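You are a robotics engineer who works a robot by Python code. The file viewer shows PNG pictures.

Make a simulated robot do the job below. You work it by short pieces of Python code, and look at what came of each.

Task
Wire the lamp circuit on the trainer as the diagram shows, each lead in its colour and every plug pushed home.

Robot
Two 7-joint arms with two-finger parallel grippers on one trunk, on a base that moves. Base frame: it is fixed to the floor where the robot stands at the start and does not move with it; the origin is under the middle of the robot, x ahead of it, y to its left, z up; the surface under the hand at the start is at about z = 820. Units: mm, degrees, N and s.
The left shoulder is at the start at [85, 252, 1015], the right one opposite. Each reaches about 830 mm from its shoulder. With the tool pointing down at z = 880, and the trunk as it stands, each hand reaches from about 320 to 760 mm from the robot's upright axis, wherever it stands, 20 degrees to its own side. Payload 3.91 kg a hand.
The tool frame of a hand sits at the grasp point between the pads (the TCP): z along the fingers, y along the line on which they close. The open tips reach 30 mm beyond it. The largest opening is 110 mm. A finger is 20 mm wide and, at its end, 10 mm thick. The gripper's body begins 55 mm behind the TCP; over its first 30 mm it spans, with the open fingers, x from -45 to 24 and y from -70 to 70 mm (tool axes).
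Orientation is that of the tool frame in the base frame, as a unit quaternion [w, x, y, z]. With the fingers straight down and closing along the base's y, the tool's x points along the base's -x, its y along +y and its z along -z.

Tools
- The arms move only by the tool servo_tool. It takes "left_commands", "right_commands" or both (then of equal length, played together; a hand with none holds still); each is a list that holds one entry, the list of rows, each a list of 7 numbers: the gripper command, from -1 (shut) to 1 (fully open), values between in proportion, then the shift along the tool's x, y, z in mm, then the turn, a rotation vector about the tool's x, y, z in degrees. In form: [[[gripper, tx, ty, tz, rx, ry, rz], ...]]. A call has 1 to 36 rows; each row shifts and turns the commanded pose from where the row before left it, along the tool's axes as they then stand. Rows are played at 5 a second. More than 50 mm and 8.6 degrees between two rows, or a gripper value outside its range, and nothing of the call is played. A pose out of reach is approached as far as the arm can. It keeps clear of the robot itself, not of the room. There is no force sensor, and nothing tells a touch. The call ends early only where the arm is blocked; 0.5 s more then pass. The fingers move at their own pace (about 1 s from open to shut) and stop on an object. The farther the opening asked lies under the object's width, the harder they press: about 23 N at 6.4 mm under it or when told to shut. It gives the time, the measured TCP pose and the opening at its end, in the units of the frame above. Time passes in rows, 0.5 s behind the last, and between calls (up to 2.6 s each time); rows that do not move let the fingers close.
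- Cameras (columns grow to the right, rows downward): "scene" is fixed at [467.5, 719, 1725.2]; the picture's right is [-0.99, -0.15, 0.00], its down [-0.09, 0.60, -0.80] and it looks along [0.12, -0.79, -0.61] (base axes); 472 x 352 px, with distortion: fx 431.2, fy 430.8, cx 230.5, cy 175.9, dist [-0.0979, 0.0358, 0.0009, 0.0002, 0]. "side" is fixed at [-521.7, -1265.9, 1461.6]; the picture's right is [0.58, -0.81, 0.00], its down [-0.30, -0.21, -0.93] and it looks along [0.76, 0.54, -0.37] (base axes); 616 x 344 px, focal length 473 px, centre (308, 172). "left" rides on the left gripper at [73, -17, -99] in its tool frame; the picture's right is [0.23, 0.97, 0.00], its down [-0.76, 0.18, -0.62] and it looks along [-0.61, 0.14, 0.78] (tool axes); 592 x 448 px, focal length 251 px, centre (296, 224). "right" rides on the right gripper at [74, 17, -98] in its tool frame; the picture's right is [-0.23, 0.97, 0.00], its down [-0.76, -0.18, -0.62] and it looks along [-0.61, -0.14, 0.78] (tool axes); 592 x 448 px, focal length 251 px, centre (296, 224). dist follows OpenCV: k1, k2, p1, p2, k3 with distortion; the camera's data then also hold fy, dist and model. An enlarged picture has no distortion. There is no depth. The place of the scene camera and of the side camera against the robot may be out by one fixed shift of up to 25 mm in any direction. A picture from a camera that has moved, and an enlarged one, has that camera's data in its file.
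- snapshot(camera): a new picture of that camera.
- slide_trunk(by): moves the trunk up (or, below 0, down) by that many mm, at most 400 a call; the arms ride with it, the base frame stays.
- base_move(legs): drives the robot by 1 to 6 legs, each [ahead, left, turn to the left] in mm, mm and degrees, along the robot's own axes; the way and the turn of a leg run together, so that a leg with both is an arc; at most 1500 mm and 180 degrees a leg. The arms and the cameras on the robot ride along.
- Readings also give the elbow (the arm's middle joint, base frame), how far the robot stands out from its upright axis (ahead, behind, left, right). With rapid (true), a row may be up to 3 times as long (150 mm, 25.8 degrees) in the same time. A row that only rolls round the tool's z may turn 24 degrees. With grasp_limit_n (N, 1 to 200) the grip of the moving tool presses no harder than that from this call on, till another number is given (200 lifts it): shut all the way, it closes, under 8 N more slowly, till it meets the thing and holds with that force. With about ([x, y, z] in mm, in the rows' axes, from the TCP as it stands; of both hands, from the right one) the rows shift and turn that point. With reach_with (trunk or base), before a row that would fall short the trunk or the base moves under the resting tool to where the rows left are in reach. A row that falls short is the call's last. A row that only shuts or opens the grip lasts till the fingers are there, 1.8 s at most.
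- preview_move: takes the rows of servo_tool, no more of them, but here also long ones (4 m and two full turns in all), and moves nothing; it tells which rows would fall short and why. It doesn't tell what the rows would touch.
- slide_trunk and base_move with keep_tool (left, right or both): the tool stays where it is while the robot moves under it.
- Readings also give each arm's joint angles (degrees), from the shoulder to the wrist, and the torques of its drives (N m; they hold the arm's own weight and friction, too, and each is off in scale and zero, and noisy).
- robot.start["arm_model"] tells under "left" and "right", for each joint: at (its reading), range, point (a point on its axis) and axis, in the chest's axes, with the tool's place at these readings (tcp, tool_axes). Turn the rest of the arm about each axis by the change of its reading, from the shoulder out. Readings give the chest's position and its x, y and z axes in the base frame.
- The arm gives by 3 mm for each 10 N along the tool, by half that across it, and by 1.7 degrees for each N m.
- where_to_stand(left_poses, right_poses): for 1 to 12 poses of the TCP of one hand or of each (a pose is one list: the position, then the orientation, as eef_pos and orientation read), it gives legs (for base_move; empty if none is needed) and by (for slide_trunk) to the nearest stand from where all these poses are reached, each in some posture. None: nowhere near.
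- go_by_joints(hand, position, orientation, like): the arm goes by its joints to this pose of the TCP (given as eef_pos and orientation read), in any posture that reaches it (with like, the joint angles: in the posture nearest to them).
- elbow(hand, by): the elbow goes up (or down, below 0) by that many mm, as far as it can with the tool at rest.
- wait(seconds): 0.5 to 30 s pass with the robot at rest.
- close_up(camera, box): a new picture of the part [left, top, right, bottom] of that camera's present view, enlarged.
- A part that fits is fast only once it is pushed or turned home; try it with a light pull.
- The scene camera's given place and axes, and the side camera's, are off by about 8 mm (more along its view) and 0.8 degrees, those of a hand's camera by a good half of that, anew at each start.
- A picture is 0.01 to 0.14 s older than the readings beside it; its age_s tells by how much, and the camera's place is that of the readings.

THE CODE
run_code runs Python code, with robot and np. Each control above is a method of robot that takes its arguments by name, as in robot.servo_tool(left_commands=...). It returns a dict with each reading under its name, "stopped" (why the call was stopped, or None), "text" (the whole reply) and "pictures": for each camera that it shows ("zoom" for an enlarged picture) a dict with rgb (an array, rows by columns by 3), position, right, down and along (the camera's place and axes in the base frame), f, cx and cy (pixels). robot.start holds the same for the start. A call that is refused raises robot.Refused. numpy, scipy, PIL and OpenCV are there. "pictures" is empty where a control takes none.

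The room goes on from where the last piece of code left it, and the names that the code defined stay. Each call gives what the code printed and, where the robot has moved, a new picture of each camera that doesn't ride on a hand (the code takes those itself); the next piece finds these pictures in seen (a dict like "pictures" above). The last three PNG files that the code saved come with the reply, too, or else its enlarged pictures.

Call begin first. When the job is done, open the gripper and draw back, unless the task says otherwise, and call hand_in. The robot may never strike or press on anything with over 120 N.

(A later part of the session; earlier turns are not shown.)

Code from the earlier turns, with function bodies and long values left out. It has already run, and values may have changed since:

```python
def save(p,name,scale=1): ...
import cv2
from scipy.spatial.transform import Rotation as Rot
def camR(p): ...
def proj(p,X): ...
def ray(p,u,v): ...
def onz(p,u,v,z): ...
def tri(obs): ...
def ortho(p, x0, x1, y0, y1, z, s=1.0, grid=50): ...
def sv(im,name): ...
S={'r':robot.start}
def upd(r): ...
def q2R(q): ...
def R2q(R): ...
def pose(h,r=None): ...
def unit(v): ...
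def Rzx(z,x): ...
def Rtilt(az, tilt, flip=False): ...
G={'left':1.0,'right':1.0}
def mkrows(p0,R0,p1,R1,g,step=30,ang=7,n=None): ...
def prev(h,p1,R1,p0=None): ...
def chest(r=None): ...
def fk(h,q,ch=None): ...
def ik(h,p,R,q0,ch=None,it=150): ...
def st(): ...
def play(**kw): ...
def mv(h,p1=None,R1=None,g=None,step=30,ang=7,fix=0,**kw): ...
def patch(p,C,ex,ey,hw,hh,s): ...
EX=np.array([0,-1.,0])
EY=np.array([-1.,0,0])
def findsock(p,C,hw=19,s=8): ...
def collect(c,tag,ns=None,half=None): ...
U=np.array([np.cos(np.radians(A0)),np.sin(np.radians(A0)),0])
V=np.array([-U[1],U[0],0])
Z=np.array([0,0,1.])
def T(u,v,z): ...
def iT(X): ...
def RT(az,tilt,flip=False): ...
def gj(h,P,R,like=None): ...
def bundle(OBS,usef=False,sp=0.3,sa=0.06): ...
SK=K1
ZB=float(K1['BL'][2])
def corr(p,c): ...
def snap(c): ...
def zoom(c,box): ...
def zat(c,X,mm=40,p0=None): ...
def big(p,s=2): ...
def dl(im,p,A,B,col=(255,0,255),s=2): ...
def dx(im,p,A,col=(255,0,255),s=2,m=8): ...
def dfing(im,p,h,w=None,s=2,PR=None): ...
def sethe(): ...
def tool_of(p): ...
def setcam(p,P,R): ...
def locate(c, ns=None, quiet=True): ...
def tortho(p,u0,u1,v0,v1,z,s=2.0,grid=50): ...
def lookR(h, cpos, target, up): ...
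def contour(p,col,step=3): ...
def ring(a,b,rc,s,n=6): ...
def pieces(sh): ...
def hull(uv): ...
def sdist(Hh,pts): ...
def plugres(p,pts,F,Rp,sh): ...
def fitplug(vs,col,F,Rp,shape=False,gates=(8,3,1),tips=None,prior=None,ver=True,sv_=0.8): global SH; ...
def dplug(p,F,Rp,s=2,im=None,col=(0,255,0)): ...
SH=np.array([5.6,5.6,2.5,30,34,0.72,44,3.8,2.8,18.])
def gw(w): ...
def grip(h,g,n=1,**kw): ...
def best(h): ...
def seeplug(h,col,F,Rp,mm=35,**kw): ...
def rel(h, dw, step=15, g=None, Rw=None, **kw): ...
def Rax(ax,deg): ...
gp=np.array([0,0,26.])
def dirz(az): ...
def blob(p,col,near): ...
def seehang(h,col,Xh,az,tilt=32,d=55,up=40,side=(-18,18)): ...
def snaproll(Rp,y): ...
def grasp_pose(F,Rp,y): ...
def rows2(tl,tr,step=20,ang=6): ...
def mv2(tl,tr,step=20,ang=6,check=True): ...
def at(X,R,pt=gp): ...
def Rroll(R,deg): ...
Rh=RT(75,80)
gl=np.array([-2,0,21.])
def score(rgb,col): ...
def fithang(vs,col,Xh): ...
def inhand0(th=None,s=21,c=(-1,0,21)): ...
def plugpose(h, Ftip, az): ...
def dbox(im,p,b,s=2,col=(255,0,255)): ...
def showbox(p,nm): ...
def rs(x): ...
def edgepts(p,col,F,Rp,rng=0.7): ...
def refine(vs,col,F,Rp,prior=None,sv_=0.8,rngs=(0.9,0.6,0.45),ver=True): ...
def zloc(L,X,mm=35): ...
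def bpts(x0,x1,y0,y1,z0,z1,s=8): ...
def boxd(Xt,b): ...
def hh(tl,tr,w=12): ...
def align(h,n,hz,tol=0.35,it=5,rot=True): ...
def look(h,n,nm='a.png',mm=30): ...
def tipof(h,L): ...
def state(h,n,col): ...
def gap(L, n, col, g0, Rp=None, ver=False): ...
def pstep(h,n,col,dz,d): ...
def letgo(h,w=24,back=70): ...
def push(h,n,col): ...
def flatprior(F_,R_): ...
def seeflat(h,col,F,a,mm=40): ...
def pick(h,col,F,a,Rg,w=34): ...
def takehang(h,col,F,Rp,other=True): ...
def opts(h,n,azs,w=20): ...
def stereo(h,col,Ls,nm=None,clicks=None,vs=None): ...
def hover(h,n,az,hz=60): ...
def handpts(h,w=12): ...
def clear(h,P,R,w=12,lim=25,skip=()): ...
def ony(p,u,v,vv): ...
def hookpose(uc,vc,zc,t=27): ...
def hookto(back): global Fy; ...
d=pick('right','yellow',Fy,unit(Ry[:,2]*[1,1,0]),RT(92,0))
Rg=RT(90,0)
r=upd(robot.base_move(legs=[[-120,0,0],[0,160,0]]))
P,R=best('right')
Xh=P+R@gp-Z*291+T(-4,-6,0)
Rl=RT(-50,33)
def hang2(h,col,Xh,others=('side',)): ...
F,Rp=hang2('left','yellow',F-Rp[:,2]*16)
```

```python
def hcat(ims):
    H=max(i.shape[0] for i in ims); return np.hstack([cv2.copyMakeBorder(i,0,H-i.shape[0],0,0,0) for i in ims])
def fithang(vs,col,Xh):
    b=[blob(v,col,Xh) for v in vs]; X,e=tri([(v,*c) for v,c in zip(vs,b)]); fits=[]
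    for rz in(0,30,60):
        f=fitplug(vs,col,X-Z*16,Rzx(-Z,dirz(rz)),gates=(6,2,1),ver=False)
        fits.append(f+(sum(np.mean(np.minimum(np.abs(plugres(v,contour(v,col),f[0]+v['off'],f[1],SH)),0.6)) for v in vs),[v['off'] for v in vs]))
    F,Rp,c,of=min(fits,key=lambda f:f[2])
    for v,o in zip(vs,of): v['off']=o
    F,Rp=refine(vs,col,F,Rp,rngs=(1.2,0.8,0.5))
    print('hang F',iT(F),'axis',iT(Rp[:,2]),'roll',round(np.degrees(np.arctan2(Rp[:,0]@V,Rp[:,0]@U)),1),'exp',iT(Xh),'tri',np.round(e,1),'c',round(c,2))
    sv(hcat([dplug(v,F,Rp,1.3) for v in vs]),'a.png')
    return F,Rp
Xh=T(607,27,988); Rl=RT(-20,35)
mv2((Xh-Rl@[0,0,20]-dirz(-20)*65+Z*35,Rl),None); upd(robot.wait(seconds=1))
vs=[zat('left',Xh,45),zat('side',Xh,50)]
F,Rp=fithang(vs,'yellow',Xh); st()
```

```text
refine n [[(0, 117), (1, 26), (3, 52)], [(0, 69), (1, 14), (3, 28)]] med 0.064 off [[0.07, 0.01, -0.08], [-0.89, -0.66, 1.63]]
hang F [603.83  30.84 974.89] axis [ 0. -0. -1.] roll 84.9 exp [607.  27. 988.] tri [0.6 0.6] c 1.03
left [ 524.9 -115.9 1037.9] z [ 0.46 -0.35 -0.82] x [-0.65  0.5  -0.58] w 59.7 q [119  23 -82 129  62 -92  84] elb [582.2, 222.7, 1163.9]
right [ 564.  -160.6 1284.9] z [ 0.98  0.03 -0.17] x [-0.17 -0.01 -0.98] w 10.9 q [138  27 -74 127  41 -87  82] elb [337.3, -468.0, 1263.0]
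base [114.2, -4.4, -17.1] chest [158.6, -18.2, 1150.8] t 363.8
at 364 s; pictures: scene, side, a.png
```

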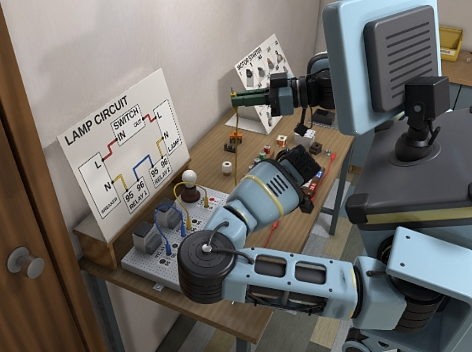

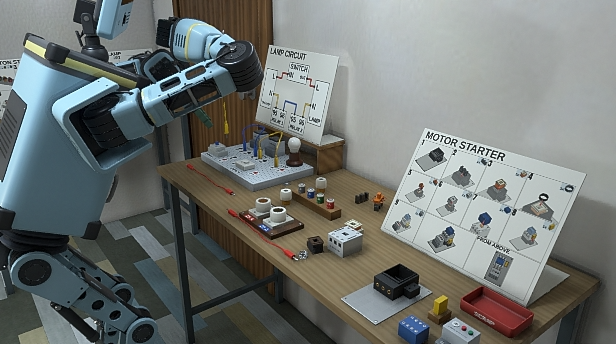

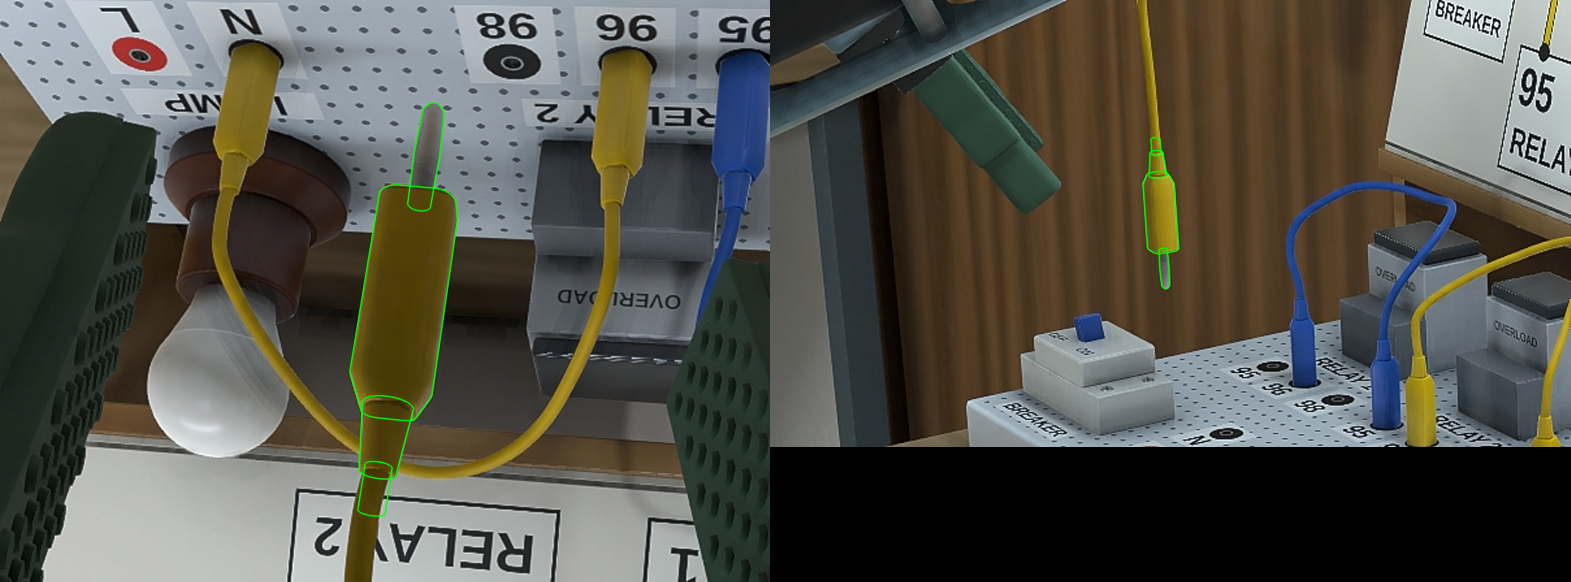

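```python
Rp=Rax(Z,-3)@Rp
takehang('left','yellow',F,Rp); save(zat('side',F,60),'b.png',2)
```

```text
hands 6 [] z [ 0.57 -0.08 -0.82]
Traceback (most recent call last):
  File "code78", line 3, in <module>
    takehang('left','yellow',F,Rp); save(zat('side',F,60),'b.png',2)
    ~~~~~~~~^^^^^^^^^^^^^^^^^^^^^^
  File "code54", line 6, in takehang
    if dd<22: raise RuntimeError('hands close')
              ^^^^^^^^^^^^^^^^^^^^^^^^^^^^^^^^^
RuntimeError: hands close
at 364 s; pictures: none, as the robot has not moved
```

```python
print(hh(pose('left'),pose('right'),30))
tr=at(T(612,30,1280),RT(70,80)); print(hh(grasp_pose(F,Rp,pose('left')[1][:,1]),tr,30))
mv2((pose('left')[0]-Z*15,pose('left')[1]),tr,ang=3); upd(robot.wait(seconds=4))
vs=[zat('left',Xh,45),zat('side',Xh,50)]
F,Rp=fithang(vs,'yellow',Xh); st()
```

```text
31
71
refine n [[(0, 95), (1, 35), (3, 56)], [(0, 43), (3, 28)]] med 0.064 off [[0.03, -0.02, -0.08], [0.15, 0.02, 1.55]]
hang F [606.01  25.7  974.2 ] axis [-0.    0.01 -1.  ] roll -5.4 exp [607.  27. 988.] tri [2.6 2.6] c 1.03
left [ 525.7 -117.3 1025. ] z [ 0.46 -0.35 -0.82] x [-0.64  0.5  -0.58] w 44.0 q [117  23 -84 129  60 -91  84] elb [583.5, 222.2, 1157.0]
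right [ 576.5 -181.5 1284.3] z [ 0.61  0.77 -0.17] x [-0.11 -0.14 -0.98] w 10.9 q [124  44 -68 113 100 -33   6] elb [279.2, -544.8, 1189.9]
base [114.2, -4.4, -17.1] chest [158.4, -18.2, 1154.2] t 371.8
at 372 s; pictures: scene, side, a.png
```

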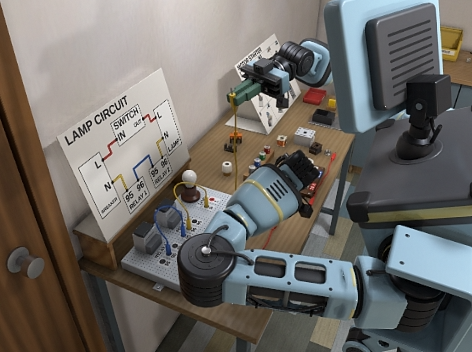

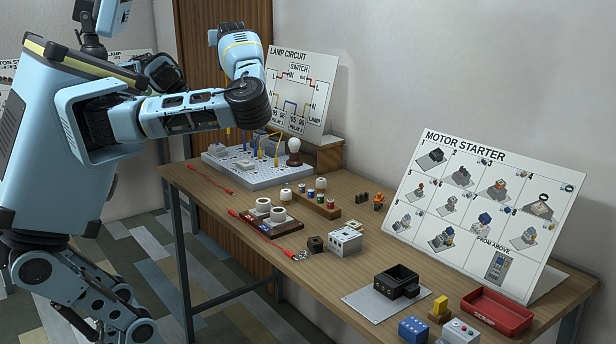

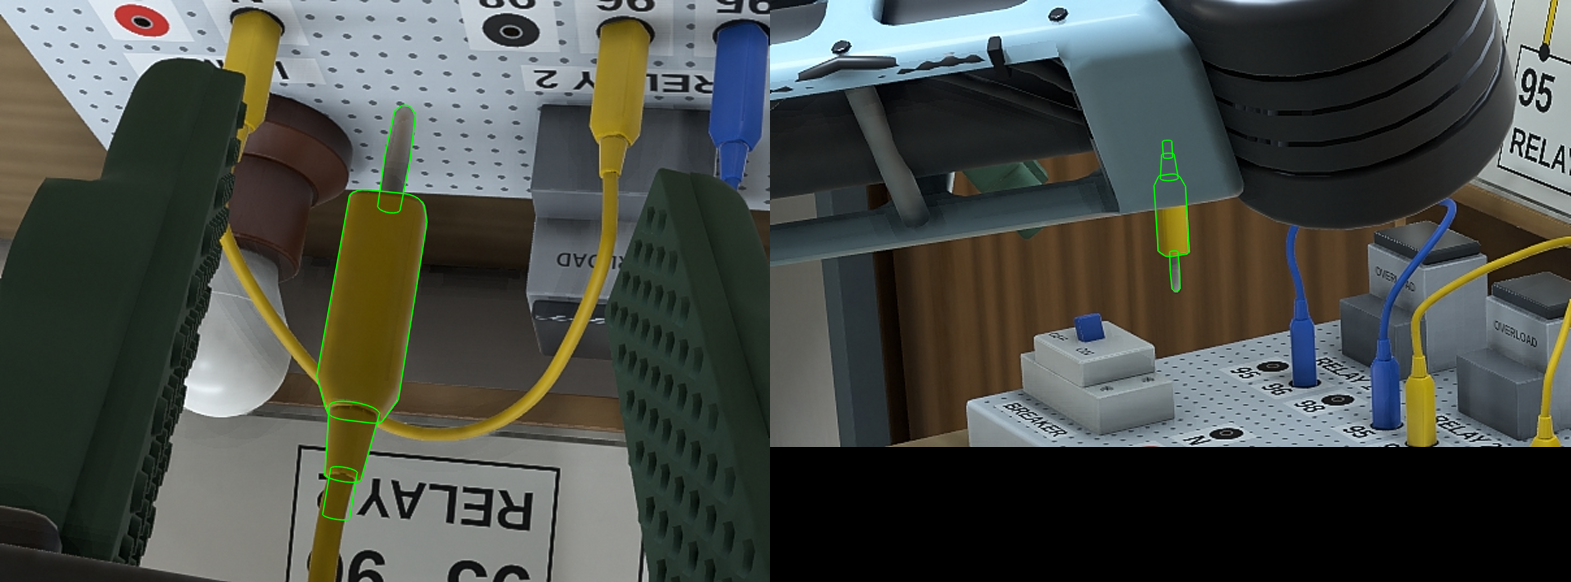

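```python
takehang('left','yellow',F,Rp); save(zat('side',F,60),'b.png',2)
```

```text
hands 64 [] z [ 0.57 -0.05 -0.82]
refine n [[(0, 126), (1, 37), (3, 51)]] med 0.053 off [[0.0, -0.0, -0.0]]
F in tool [ 5.7   0.57 41.15] [ 0.57 -0.    0.82] want [11.05  0.   38.2 ] moved [ 0.27  0.91 -0.42]
refine n [[(0, 113), (1, 30), (3, 50)]] med 0.048 off [[0.0, -0.0, -0.0]]
F in tool [11.82 -0.47 38.22] [ 0.57 -0.01  0.82] want [11.05  0.   38.2 ] moved [ 1.27 -2.09  0.66]
width 11.0
at 376 s; pictures: scene, side, a.png, b.png
```

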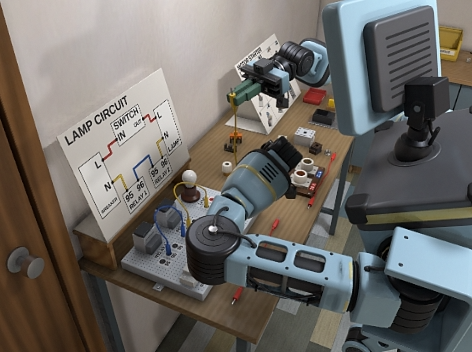

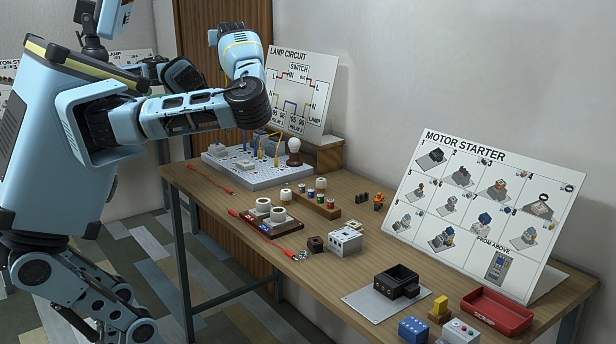

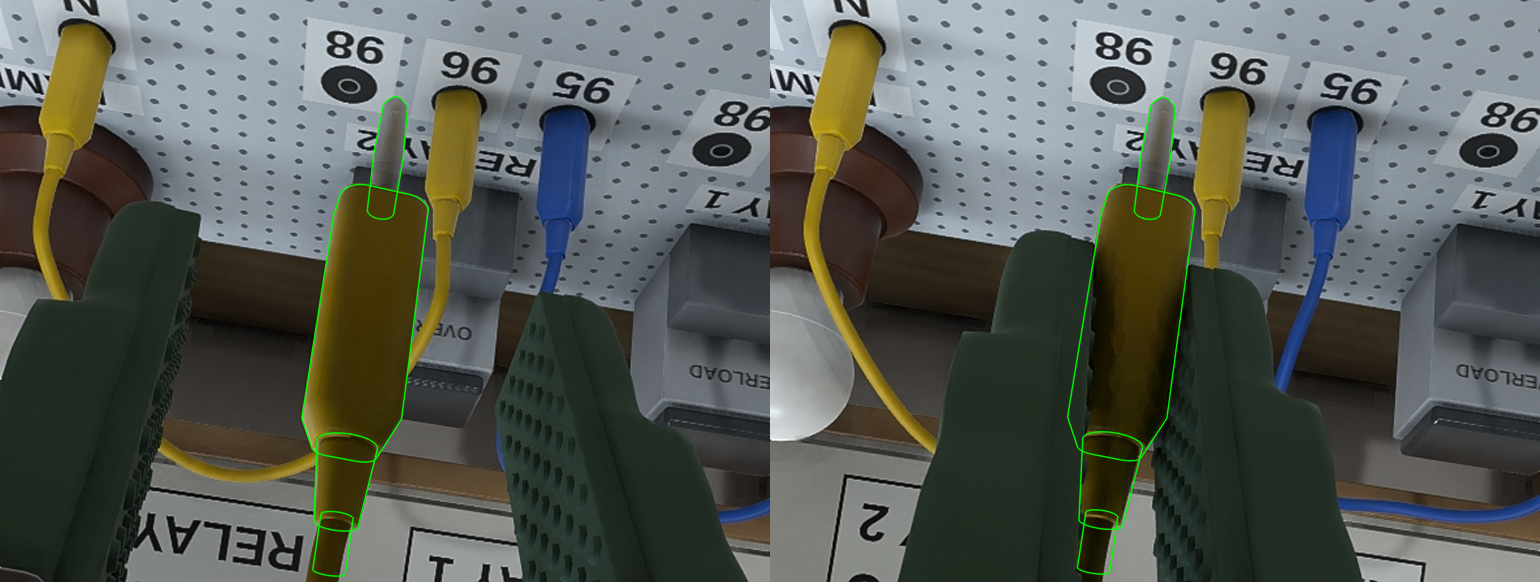

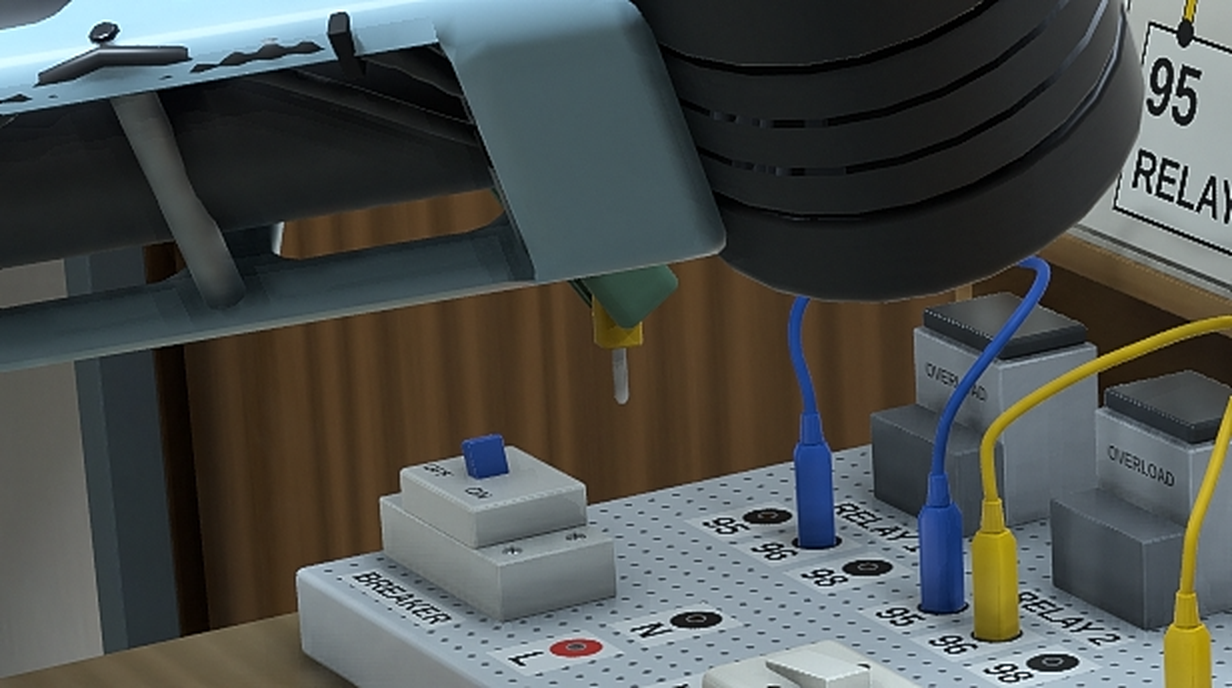

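```python
from scipy.spatial.transform import Slerp
def pathchk(tl,tr,n=7):
    P={}
    for h,t in(('left',tl),('right',tr)):
        p0,R0=pose(h); t=t or (p0,R0); sl=Slerp([0,1],Rot.from_matrix([R0,t[1]])); P[h]=[(p0+(t[0]-p0)*s,sl(s).as_matrix()) for s in np.linspace(0,1,n)]
    d=min(hh(a,b,max(12,min(S['r']['left_gripper_width'],S['r']['right_gripper_width']))) for a,b in zip(P['left'][1:],P['right'][1:]))
    bad=[]
    for h,t in(('left',tl),('right',tr)):
        if t is not None:
            for a in P[h][1:]: bad+=[(h,)+c for c in clear(h,*a,S['r'][h+'_gripper_width'],lim=4) if not c[1].startswith('c_')]
    return d,bad
def go(tl,tr,**kw):
    d,bad=pathchk(tl,tr)
    if d<18 or bad: print('path',d,bad); raise RuntimeError('path')
    return mv2(tl,tr,**kw)
go(at(T(603,50,1005),RT(-40,34),gl),at(T(618,20,1250),RT(70,80)))
go(at(T(600,70,1030),RT(-60,33),gl),at(T(630,-30,1190),Rh))
go(at(T(600,70,1110),RT(-65,33),gl),at(T(630,-40,1120),Rroll(Rh,85)),ang=8)
go(at(T(600,70,1180),RT(-65,33),gl),at(T(612,8,1040),Rroll(Rh,170)),ang=8)
grip('right',gw(70))
P,R=pose('right'); rel('right',-R[:,2]*70,step=20)
P,R=pose('right'); go(None,(P+Z*10,Rroll(RT(72,62),85)),ang=8)
Xh=T(598,17,1015); Rr=RT(70,36)
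go(None,(Xh-Rr@[0,0,20]-dirz(70)*80+Z*25,Rr),ang=8)
upd(robot.wait(seconds=1.5))
vs=[zat('right',Xh,55),zat('left',Xh,60)]
F,Rp=fithang(vs,'yellow',Xh)
```

```text
Traceback (most recent call last):
  File "code81", line 28, in <module>
    F,Rp=fithang(vs,'yellow',Xh)
         ~~~~~~~^^^^^^^^^^^^^^^^
  File "code77", line 5, in fithang
    b=[blob(v,col,Xh) for v in vs]; X,e=tri([(v,*c) for v,c in zip(vs,b)]); fits=[]
                                             ^^^^^^
TypeError: Value after * must be an iterable, not NoneType
at 394 s; pictures: scene, side, 1505_zoom.png, 1507_zoom.png
```

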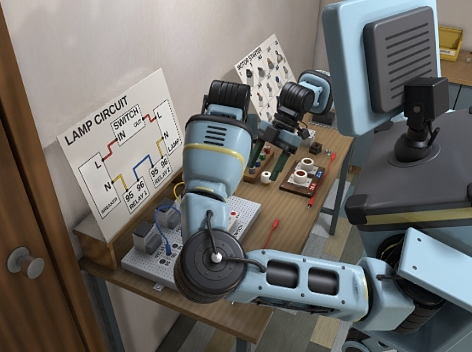

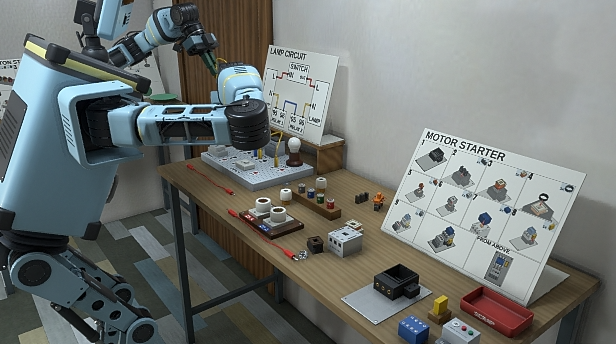

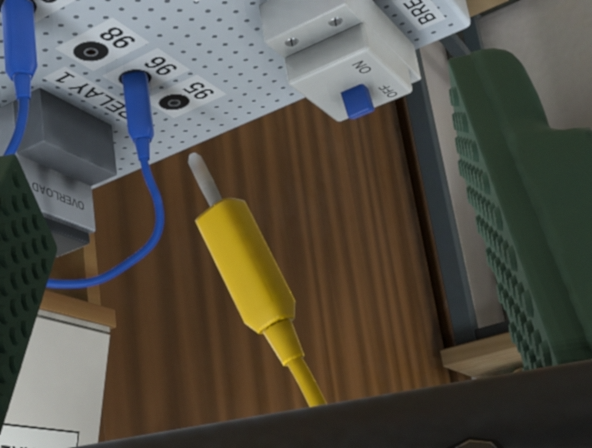

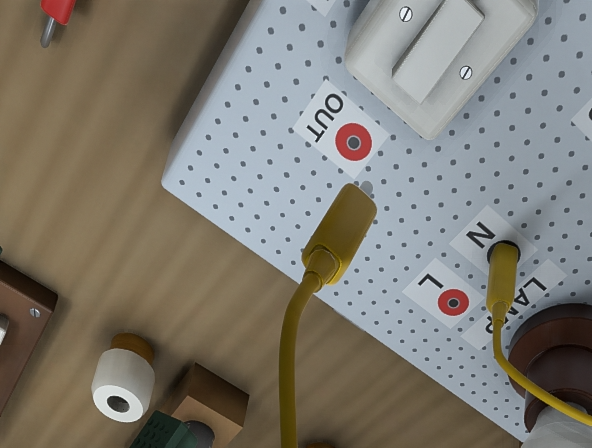

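```python
sc=score(vs[1]['rgb'],'yellow'); print(sc[225,342],sc[205,355],sc[250,325],sc[300,100],sc[100,100],vs[1]['rgb'][225,342],vs[1]['rgb'][300,60])
def fitclick(vs,col,c):
    tp,e1=tri([(vs[0],*c[0]),(vs[1],*c[2])]); re_,e2=tri([(vs[0],*c[1]),(vs[1],*c[3])]); a=unit(tp-re_); print('len',np.linalg.norm(tp-re_),e1,e2)
    fits=[]
    for rz in(0,22,45,67):
        for v in vs: v['off']=np.zeros(3)
        F,Rp=refine(vs,col,(tp+re_)/2+a*13.2,Rzx(a,dirz(rz)),rngs=(2,1.2,0.7,0.5),ver=False)
        fits.append((F,Rp,np.mean(np.minimum(np.abs(plugres(vs[0],contour(vs[0],col),F+vs[0]['off'],Rp,SH)),0.6)),[v['off'] for v in vs]))
    print([round(f[2],3) for f in fits]); F,Rp,c_,of=min(fits,key=lambda f:f[2])
    for v,o in zip(vs,of): v['off']=o
    print('hang F',iT(F),'axis',iT(Rp[:,2]),'roll',round(np.degrees(np.arctan2(Rp[:,0]@V,Rp[:,0]@U)),1),of)
    sv(hcat([dplug(v,F,Rp,1.3) for v in vs]),'a.png'); return F,Rp
F,Rp=fitclick(vs,'yellow',[(193,156),(294,362),(368,184),(312,286)])
for az in(20,70,110):
    tr=grasp_pose(F,Rp,RT(az,30)[:,1]); q=ik('right',*tr,S['r']['right_joint angles']); print(iT(tr[1][:,2]),iT(tr[1][:,1]),hh(pose('left'),tr,44),q[0].round(0),round(q[1]))
```

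```text
-0.0164918 -0.05124025 -0.019175857 -0.12985997 -0.13304284 [90 75 33] [69 59 44]
len 61.7092968518683 [0.08146412127385802, 0.08146412127396005] [0.554692640022957, 0.5546926400225741]
[np.float64(0.388), np.float64(0.388), np.float64(0.42), np.float64(0.389)]
hang F [ 617.59   14.41 1005.24] axis [ 0.26 -0.14 -0.95] roll 8.0 [array([-0.4 ,  0.38,  0.4 ]), array([ 0.44, -0.36, -0.42])]
[ 0.77 -0.04 -0.64] [-0.09  0.98 -0.17] 41 [ 121.   16.  -91.  121.   46. -103.   91.] 0
[ 0.16  0.45 -0.88] [-0.96 -0.13 -0.24] 50 [110.  30. -70. 107.  86. -80. -25.] 0
[ 0.16  0.45 -0.88] [-0.96 -0.13 -0.24] 50 [110.  30. -70. 107.  86. -80. -25.] 0
at 394 s; pictures: a.png
```

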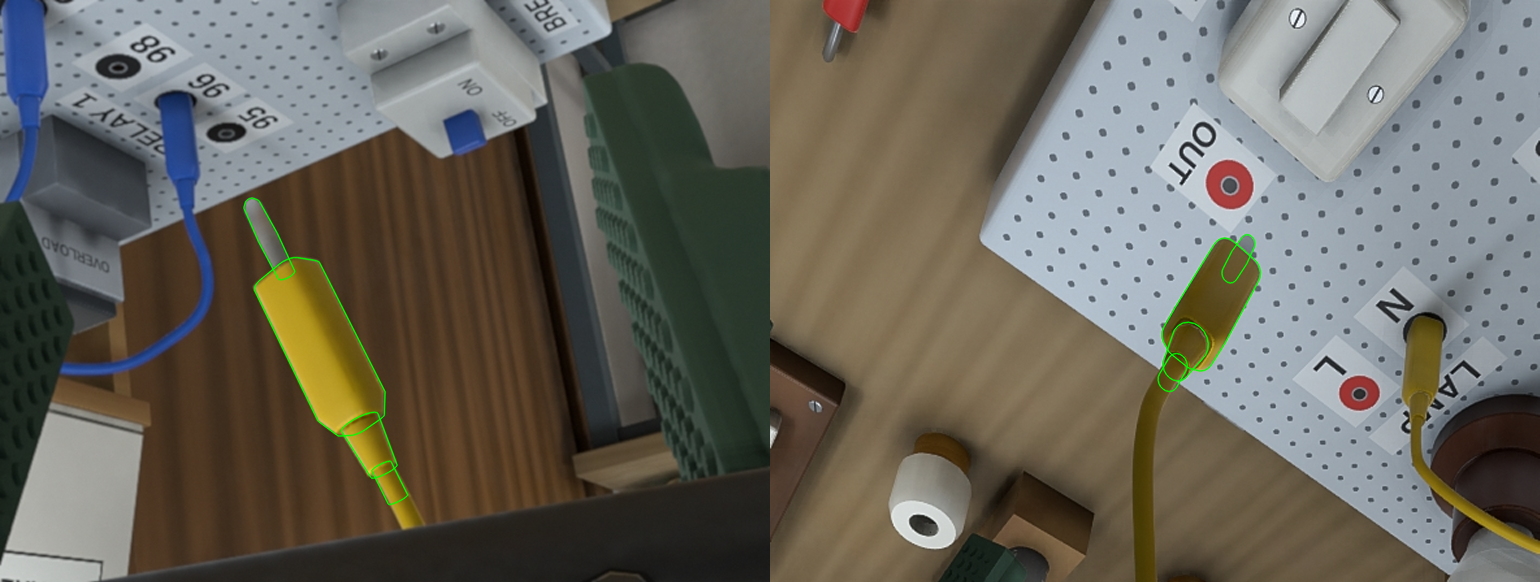

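```python
def score(rgb,col):
    a=cv2.GaussianBlur(np.asarray(rgb).astype(np.float32),(0,0),0.8); R_,G_,B_=a[...,0],a[...,1],a[...,2]; s=R_+G_+B_+30
    if col=='blue': return (B_-np.maximum(R_,G_))/s-0.075
    if col=='red': return (R_-np.maximum(B_,G_))/s-0.17
    if col=='yellow': return (np.minimum(R_,G_*1.15)-B_)/s-0.205
TH=37.
tr=grasp_pose(F,Rp,RT(90,30)[:,1]); back=-unit(tr[1][:,2]*[1,1,0]); go(None,(tr[0]+back*70+Z*10,tr[1]))
takehang('right','yellow',F,Rp); TH=35.
```

```text
hands 54 [] z [ 0.15  0.48 -0.86]
refine n [[(0, 149), (1, 36), (3, 49)]] med 0.05 off [[0.0, 0.0, -0.0]]
F in tool [ 4.19 -3.22 46.71] [0.6 0.  0.8] want [11.64  0.   37.77] moved [ 1.06  6.01 -3.66]
refine n [[(0, 140), (1, 36), (3, 51)]] med 0.059 off [[0.0, 0.0, -0.0]]
F in tool [11.78  0.07 37.37] [0.6 0.  0.8] want [11.64  0.   37.77] moved [-1.01 -0.65  0.9 ]
width 10.9
at 400 s; pictures: scene, side, a.png
```

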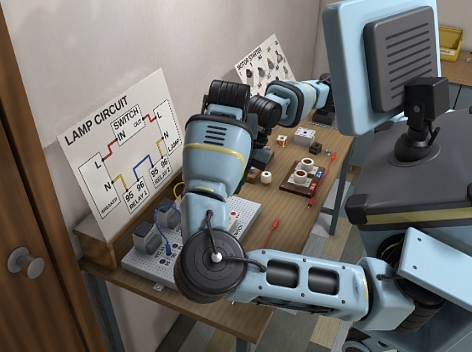

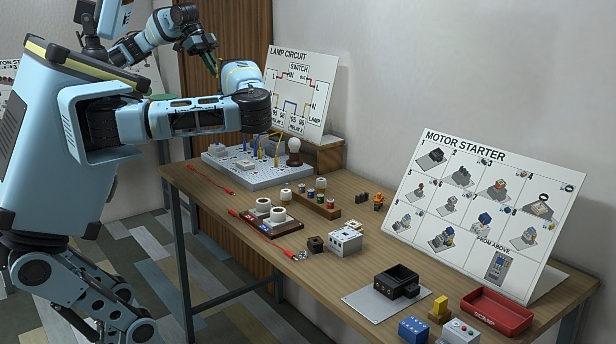

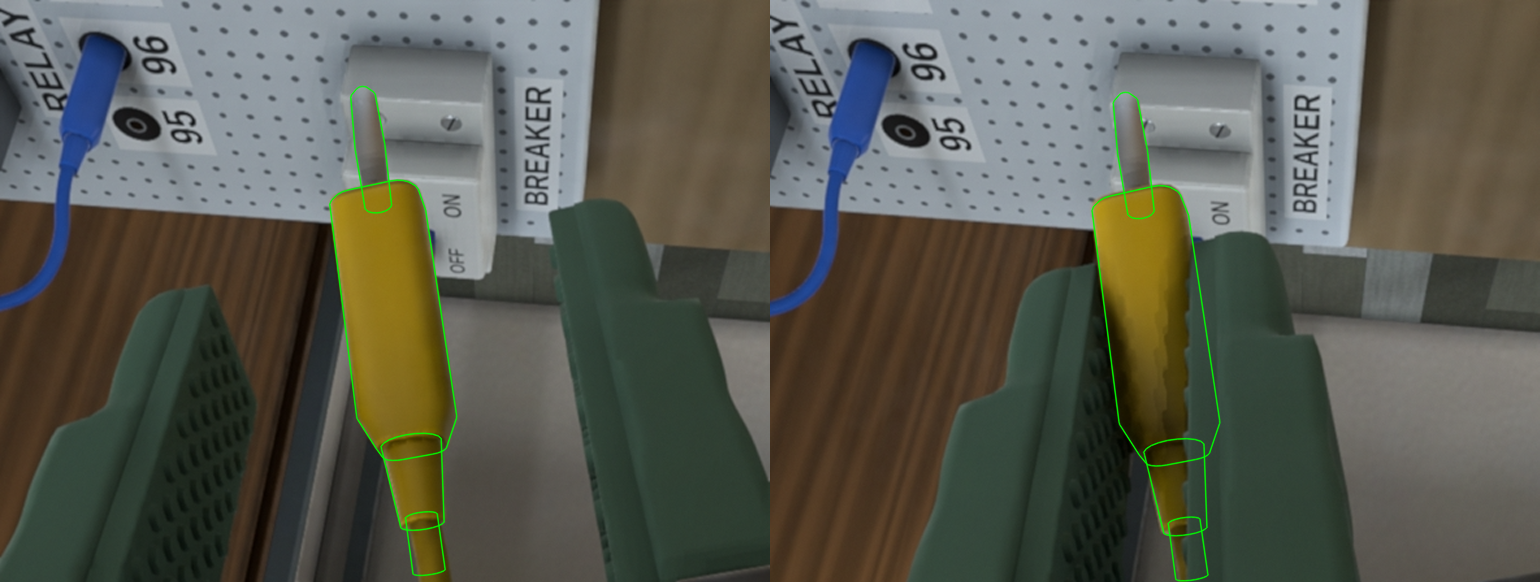

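```python
go(plugpose('left',T(610,130,1080),-60),plugpose('right',T(600,25,980),70))
go(plugpose('left',T(640,150,980),-40),plugpose('right',T(630,45,960),45))
go(plugpose('left',T(665,165,930),-35),plugpose('right',T(655,62,925),40))
Ls={h:locate(h,quiet=False) for h in('left','right')}
stereo('left','yellow',Ls,'a.png'); stereo('right','yellow',Ls,'b.png')
opts('left','R1_95',(-45,-30,-20,-10),w=18); opts('right','BN',(15,30,45,60),w=24)
```

```text
loc left ['BN', 'IN', 'R1_95', 'R1_98', 'R2_98'] [ 1.43  0.69 -0.53  0.12 -0.08 -0.01] 0.010873732674582162
loc right ['BL', 'BN', 'IN', 'R1_95', 'R1_98', 'R2_98'] [ 0.38  0.48 -1.13 -0.06  0.02 -0.  ] 0.009449206522735953
refine n [[(0, 49), (1, 15), (3, 46)], [(0, 42), (1, 4), (3, 57)]] med 0.061 off [[0.01, 0.0, 0.01], [-0.01, -0.0, -0.01]]
left F [12.07 -0.8  38.06] axis [0.57 0.   0.82] 34.96 tip [22.27 -0.74 52.65] finger over face 7.8
refine n [[(0, 57), (1, 17), (3, 34)], [(0, 16), (1, 15), (3, 11)]] med 0.107 off [[-0.0, -0.0, -0.0], [0.01, 0.0, 0.0]]
right F [10.03 -1.25 40.97] axis [ 0.51 -0.01  0.86] 30.63 tip [19.1  -1.42 56.28] finger over face 9.5
left R1_95 -45 [('fing', 'p_R1_96', 2.7), ('fing', 'c_R1_96', 12.5), ('body', 'lever', 16.3)] [ 85.  37. -59.  90.  66. -64.  -1.] 0
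left R1_95 -30 [('fing', 'p_R1_96', 1.8), ('fing', 'c_R1_96', 8.4), ('body', 'c_R1_96', 17.0)] [ 85.  37. -63.  95.  54. -66.  21.] 0
left R1_95 -20 [('fing', 'p_R1_96', 3.7), ('fing', 'c_R1_96', 5.5), ('body', 'c_R1_96', 14.4)] [ 86.  36. -65.  97.  47. -69.  35.] 0
left R1_95 -10 [('fing', 'p_R1_96', 5.2), ('fing', 'c_R1_96', 2.5), ('body', 'c_R1_96', 12.1)] [ 87.  34. -67.  98.  42. -74.  48.] 0
right BN 15 [('fing', 'brk', 7.0)] [ 97.   4. -81.  88.  42. -83.  67.] 0
right BN 30 [('fing', 'brk', 5.6)] [ 95.   8. -79.  90.  46. -77.  50.] 0
right BN 45 [('fing', 'brk', 5.2)] [ 94.  11. -77.  89.  53. -71.  31.] 0
right BN 60 [('fing', 'brk', 8.3), ('body', 'c_R2_95', 16.4)] [ 93.  12. -74.  86.  62. -69.  11.] 0
at 404 s; pictures: scene, side, a.png, b.png
```

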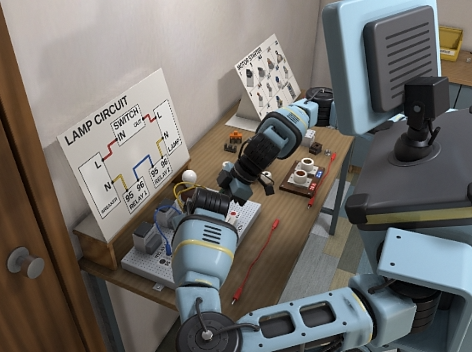

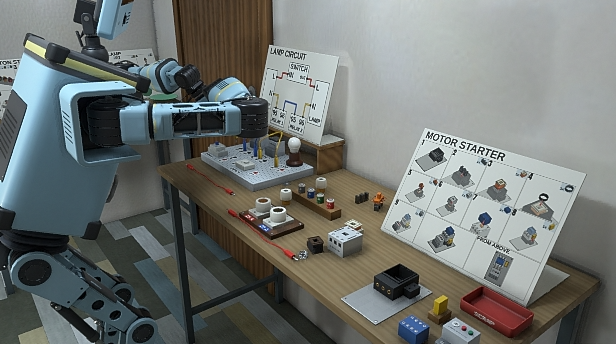

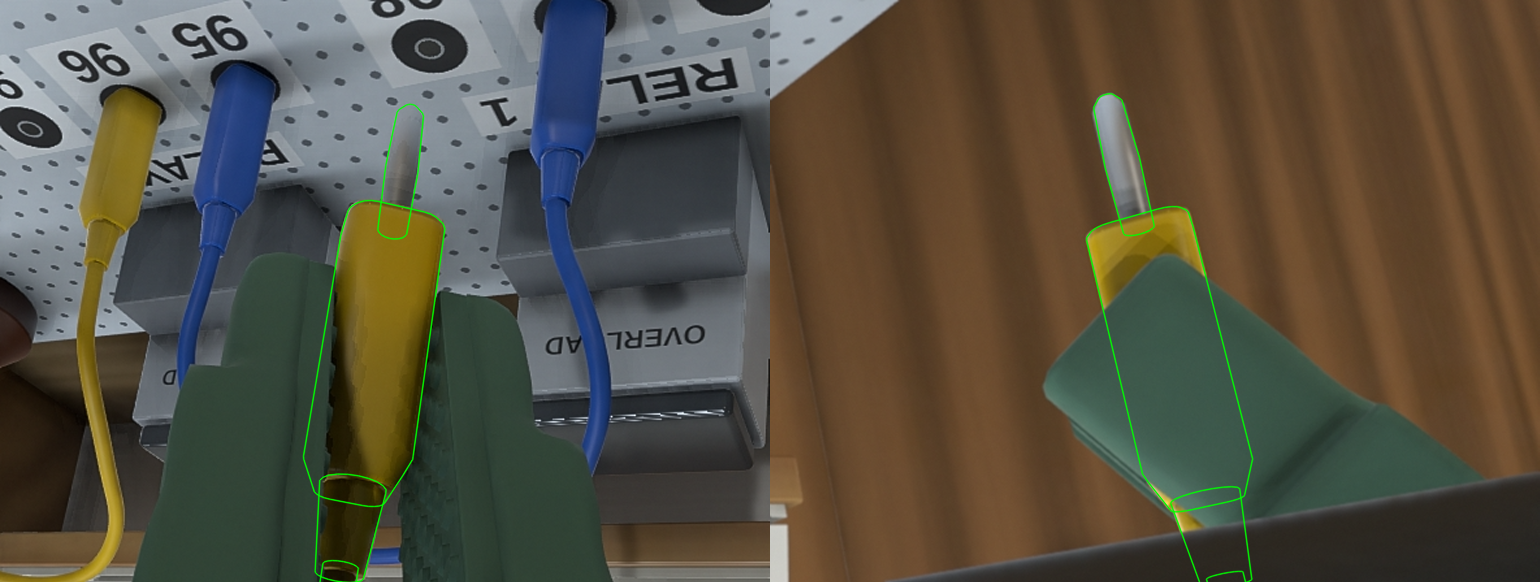

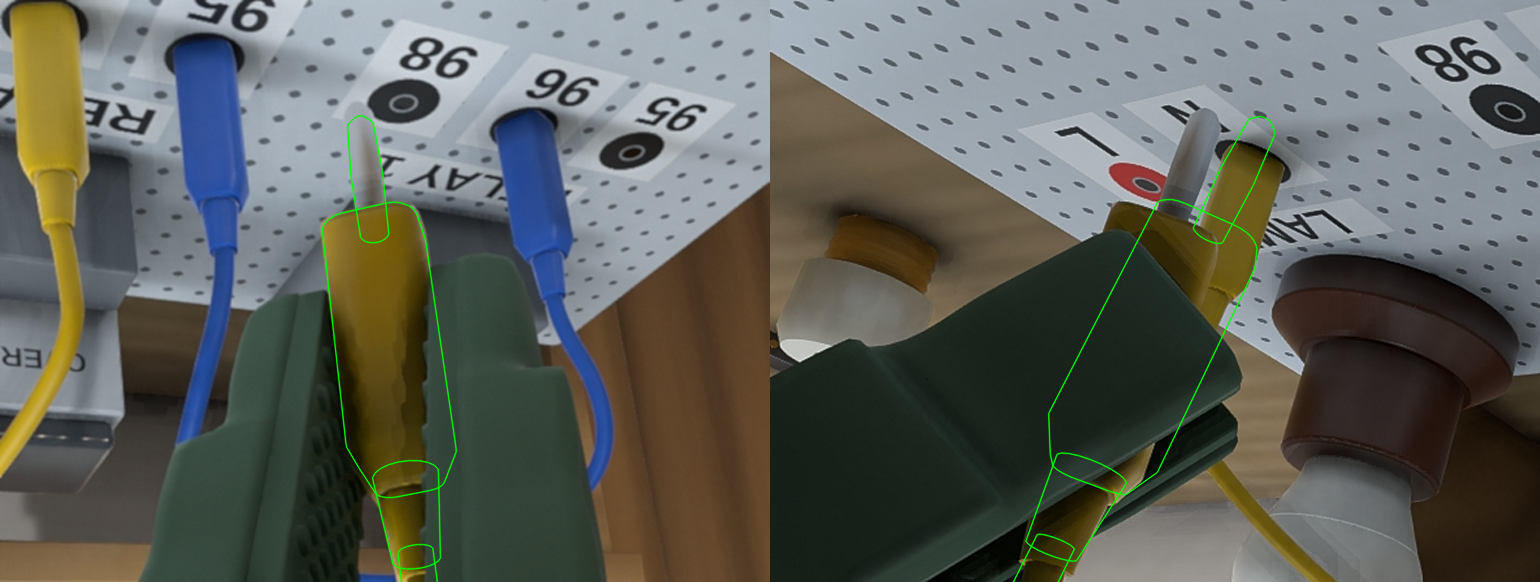

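```python
TH=37.; stereo('right','yellow',Ls,'b.png',clicks=(358,102,1207,110),vs=S['vs_right']); TH=35.
go(None,plugpose('right',T(650,55,925),45))
go(plugpose('left',SK['R1_95']+Z*62-U*25+V*8,-20),None)
hover('left','R1_95',-20,hz=40)
```

```text
tip tri [0.053739317696258775, 0.05373931769602645] [23.12 -0.32 50.98]
refine n [[(0, 54), (1, 14), (3, 41)], [(0, 18), (1, 14), (3, 56)]] med 0.062 off [[0.01, -0.0, 0.01], [-0.01, 0.0, -0.01]]
right F [12.19 -0.51 36.67] axis [0.59 0.   0.81] 36.29 tip [22.72 -0.47 51.02] finger over face 6.7
hands 70 [('fing', 'p_R1_96', 6.7), ('fing', 'c_R1_96', 5.5)]
 tip err [ 0.17 -0.17 -3.77] tilt 0.31 n 3 0.014
 tip err [ 0.5  -0.23  0.43] tilt 0.33 n 3 0.009
 tip err [ 0.5  -0.23 -4.77] tilt 0.33 n 3 0.009
 tip err [-0.49 -0.67 -0.2 ] tilt 0.34 n 2 0.004
 tip err [-0.6   0.27 -0.03] tilt 0.32 n 2 0.003
 tip err [ 0.51 -0.09 -0.12] tilt 0.3 n 2 0.003
 tip err [-0.24 -0.79  0.13] tilt 0.3 n 2 0.004
at 411 s; pictures: scene, side, b.png, a.png
```

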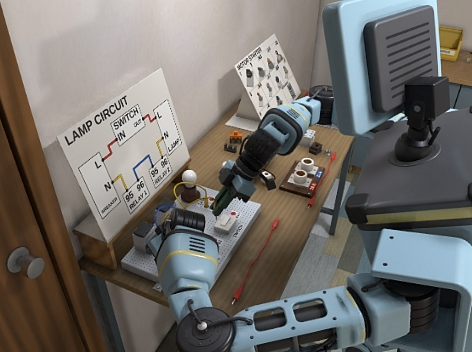

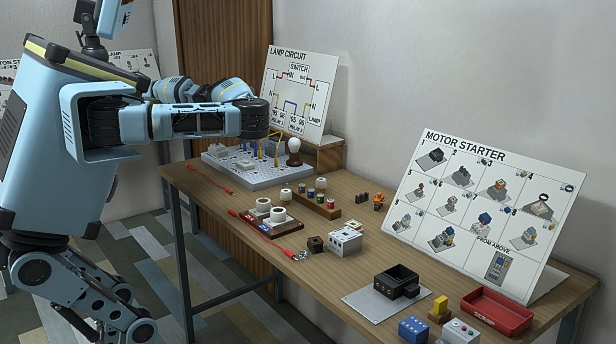

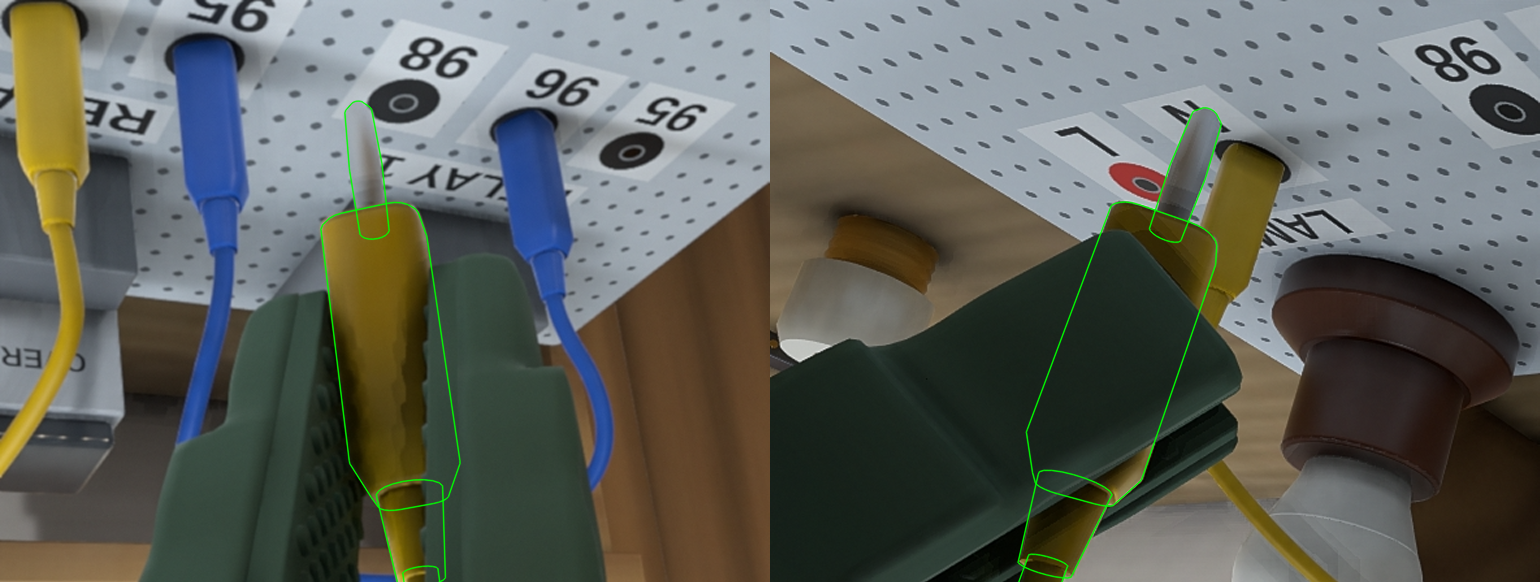

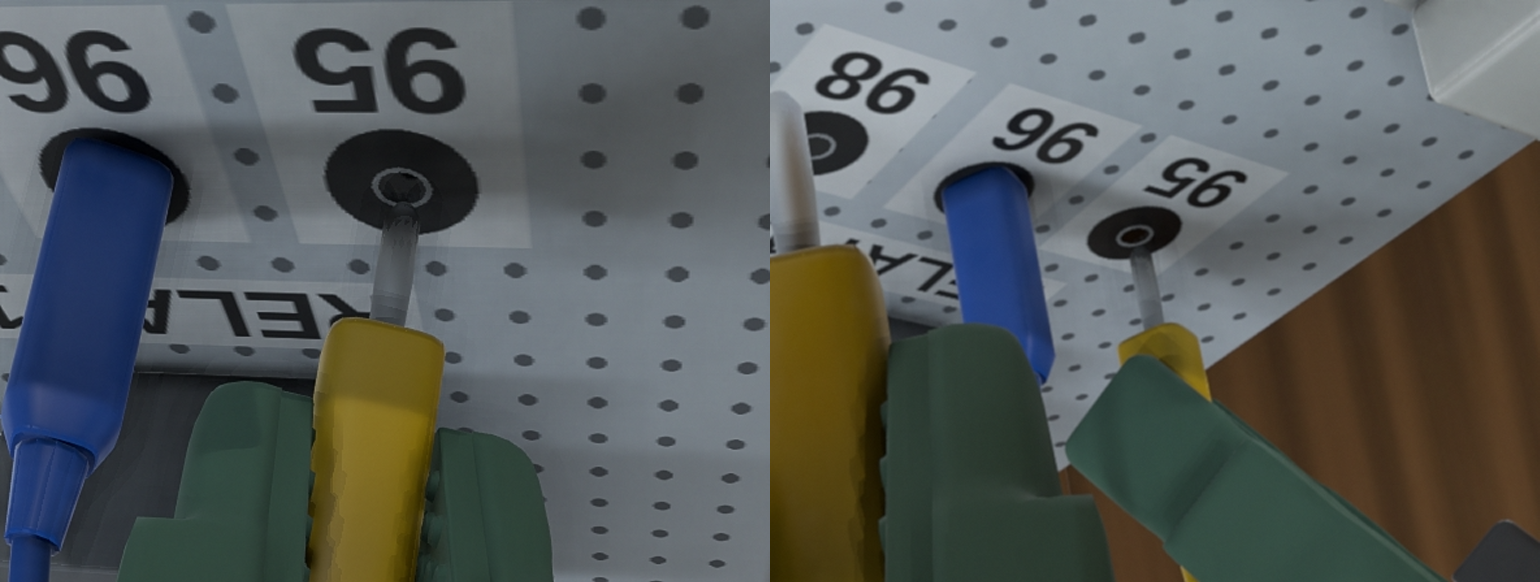

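```python
def dots(p,C,hw=45,hh_=45,s=7):
    im=patch(p,C,EX,EY,hw,hh_,s); g=im.astype(np.float32).mean(2); valid=cv2.erode((im.sum(2)>0).astype(np.uint8),np.ones((2*int(1.8*s)+1,)*2,np.uint8))
    bg=cv2.morphologyEx(cv2.GaussianBlur(g,(0,0),1),cv2.MORPH_CLOSE,cv2.getStructuringElement(cv2.MORPH_ELLIPSE,(4*s+1,4*s+1)))
    r=1-cv2.GaussianBlur(g,(0,0),1)/(bg+1); m=(r>0.2).astype(np.uint8); n,lab,stt,cen=cv2.connectedComponentsWithStats(m); out=[]
    for i in range(1,n):
        x,y,w,h,a=stt[i]
        if 2.4*s*s<a<7*s*s and 0.75<w/h<1.33 and a>0.68*w*h and valid[int(cen[i][1]),int(cen[i][0])] and x>0 and y>0 and x+w<g.shape[1] and y+h<g.shape[0]:
            out.append(C+EX*((cen[i][0]+.5)/s-hw)+EY*((cen[i][1]+.5)/s-hh_))
    return np.array(out).reshape(-1,3)
Lr=locate('right',quiet=False); D=[]
for c in(T(705,130,ZB),T(715,190,ZB),T(720,90,ZB)):
    z=zloc(Lr,c,40); D.append(dots(z,c))
D=np.vstack(D); e1=unit(SK['R1_95']-SK['R2_98']); e2=np.cross(e1,Z)
for e in(e1,e2):
    x=D@e; ps_=np.arange(7,12,0.002); sc=[np.abs(np.exp(2j*np.pi*x/p_).mean()) for p_ in ps_]; p_=ps_[np.argmax(sc)]; print(len(D),p_,max(sc),np.angle(np.exp(2j*np.pi*(x-SK['R1_98']@e)/p_).mean())/2/np.pi*p_)
print(np.linalg.norm(SK['R1_95']-SK['R1_98'])/2,np.linalg.norm(SK['R1_95']-SK['R2_98']))
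```

```text
loc right ['BL', 'BN', 'IN', 'R2_98'] [-1.37  1.02  0.01  0.01  0.07  0.01] 0.008051038417216312
165 8.983999999999781 0.9991361263907974 2.925478196702701
165 8.977999999999781 0.9994118263294949 -3.9905035288575577
31.858293143649394 173.52229923696527
at 411 s; pictures: 1631_zoom.png, 1632_zoom.png, 1633_zoom.png
```

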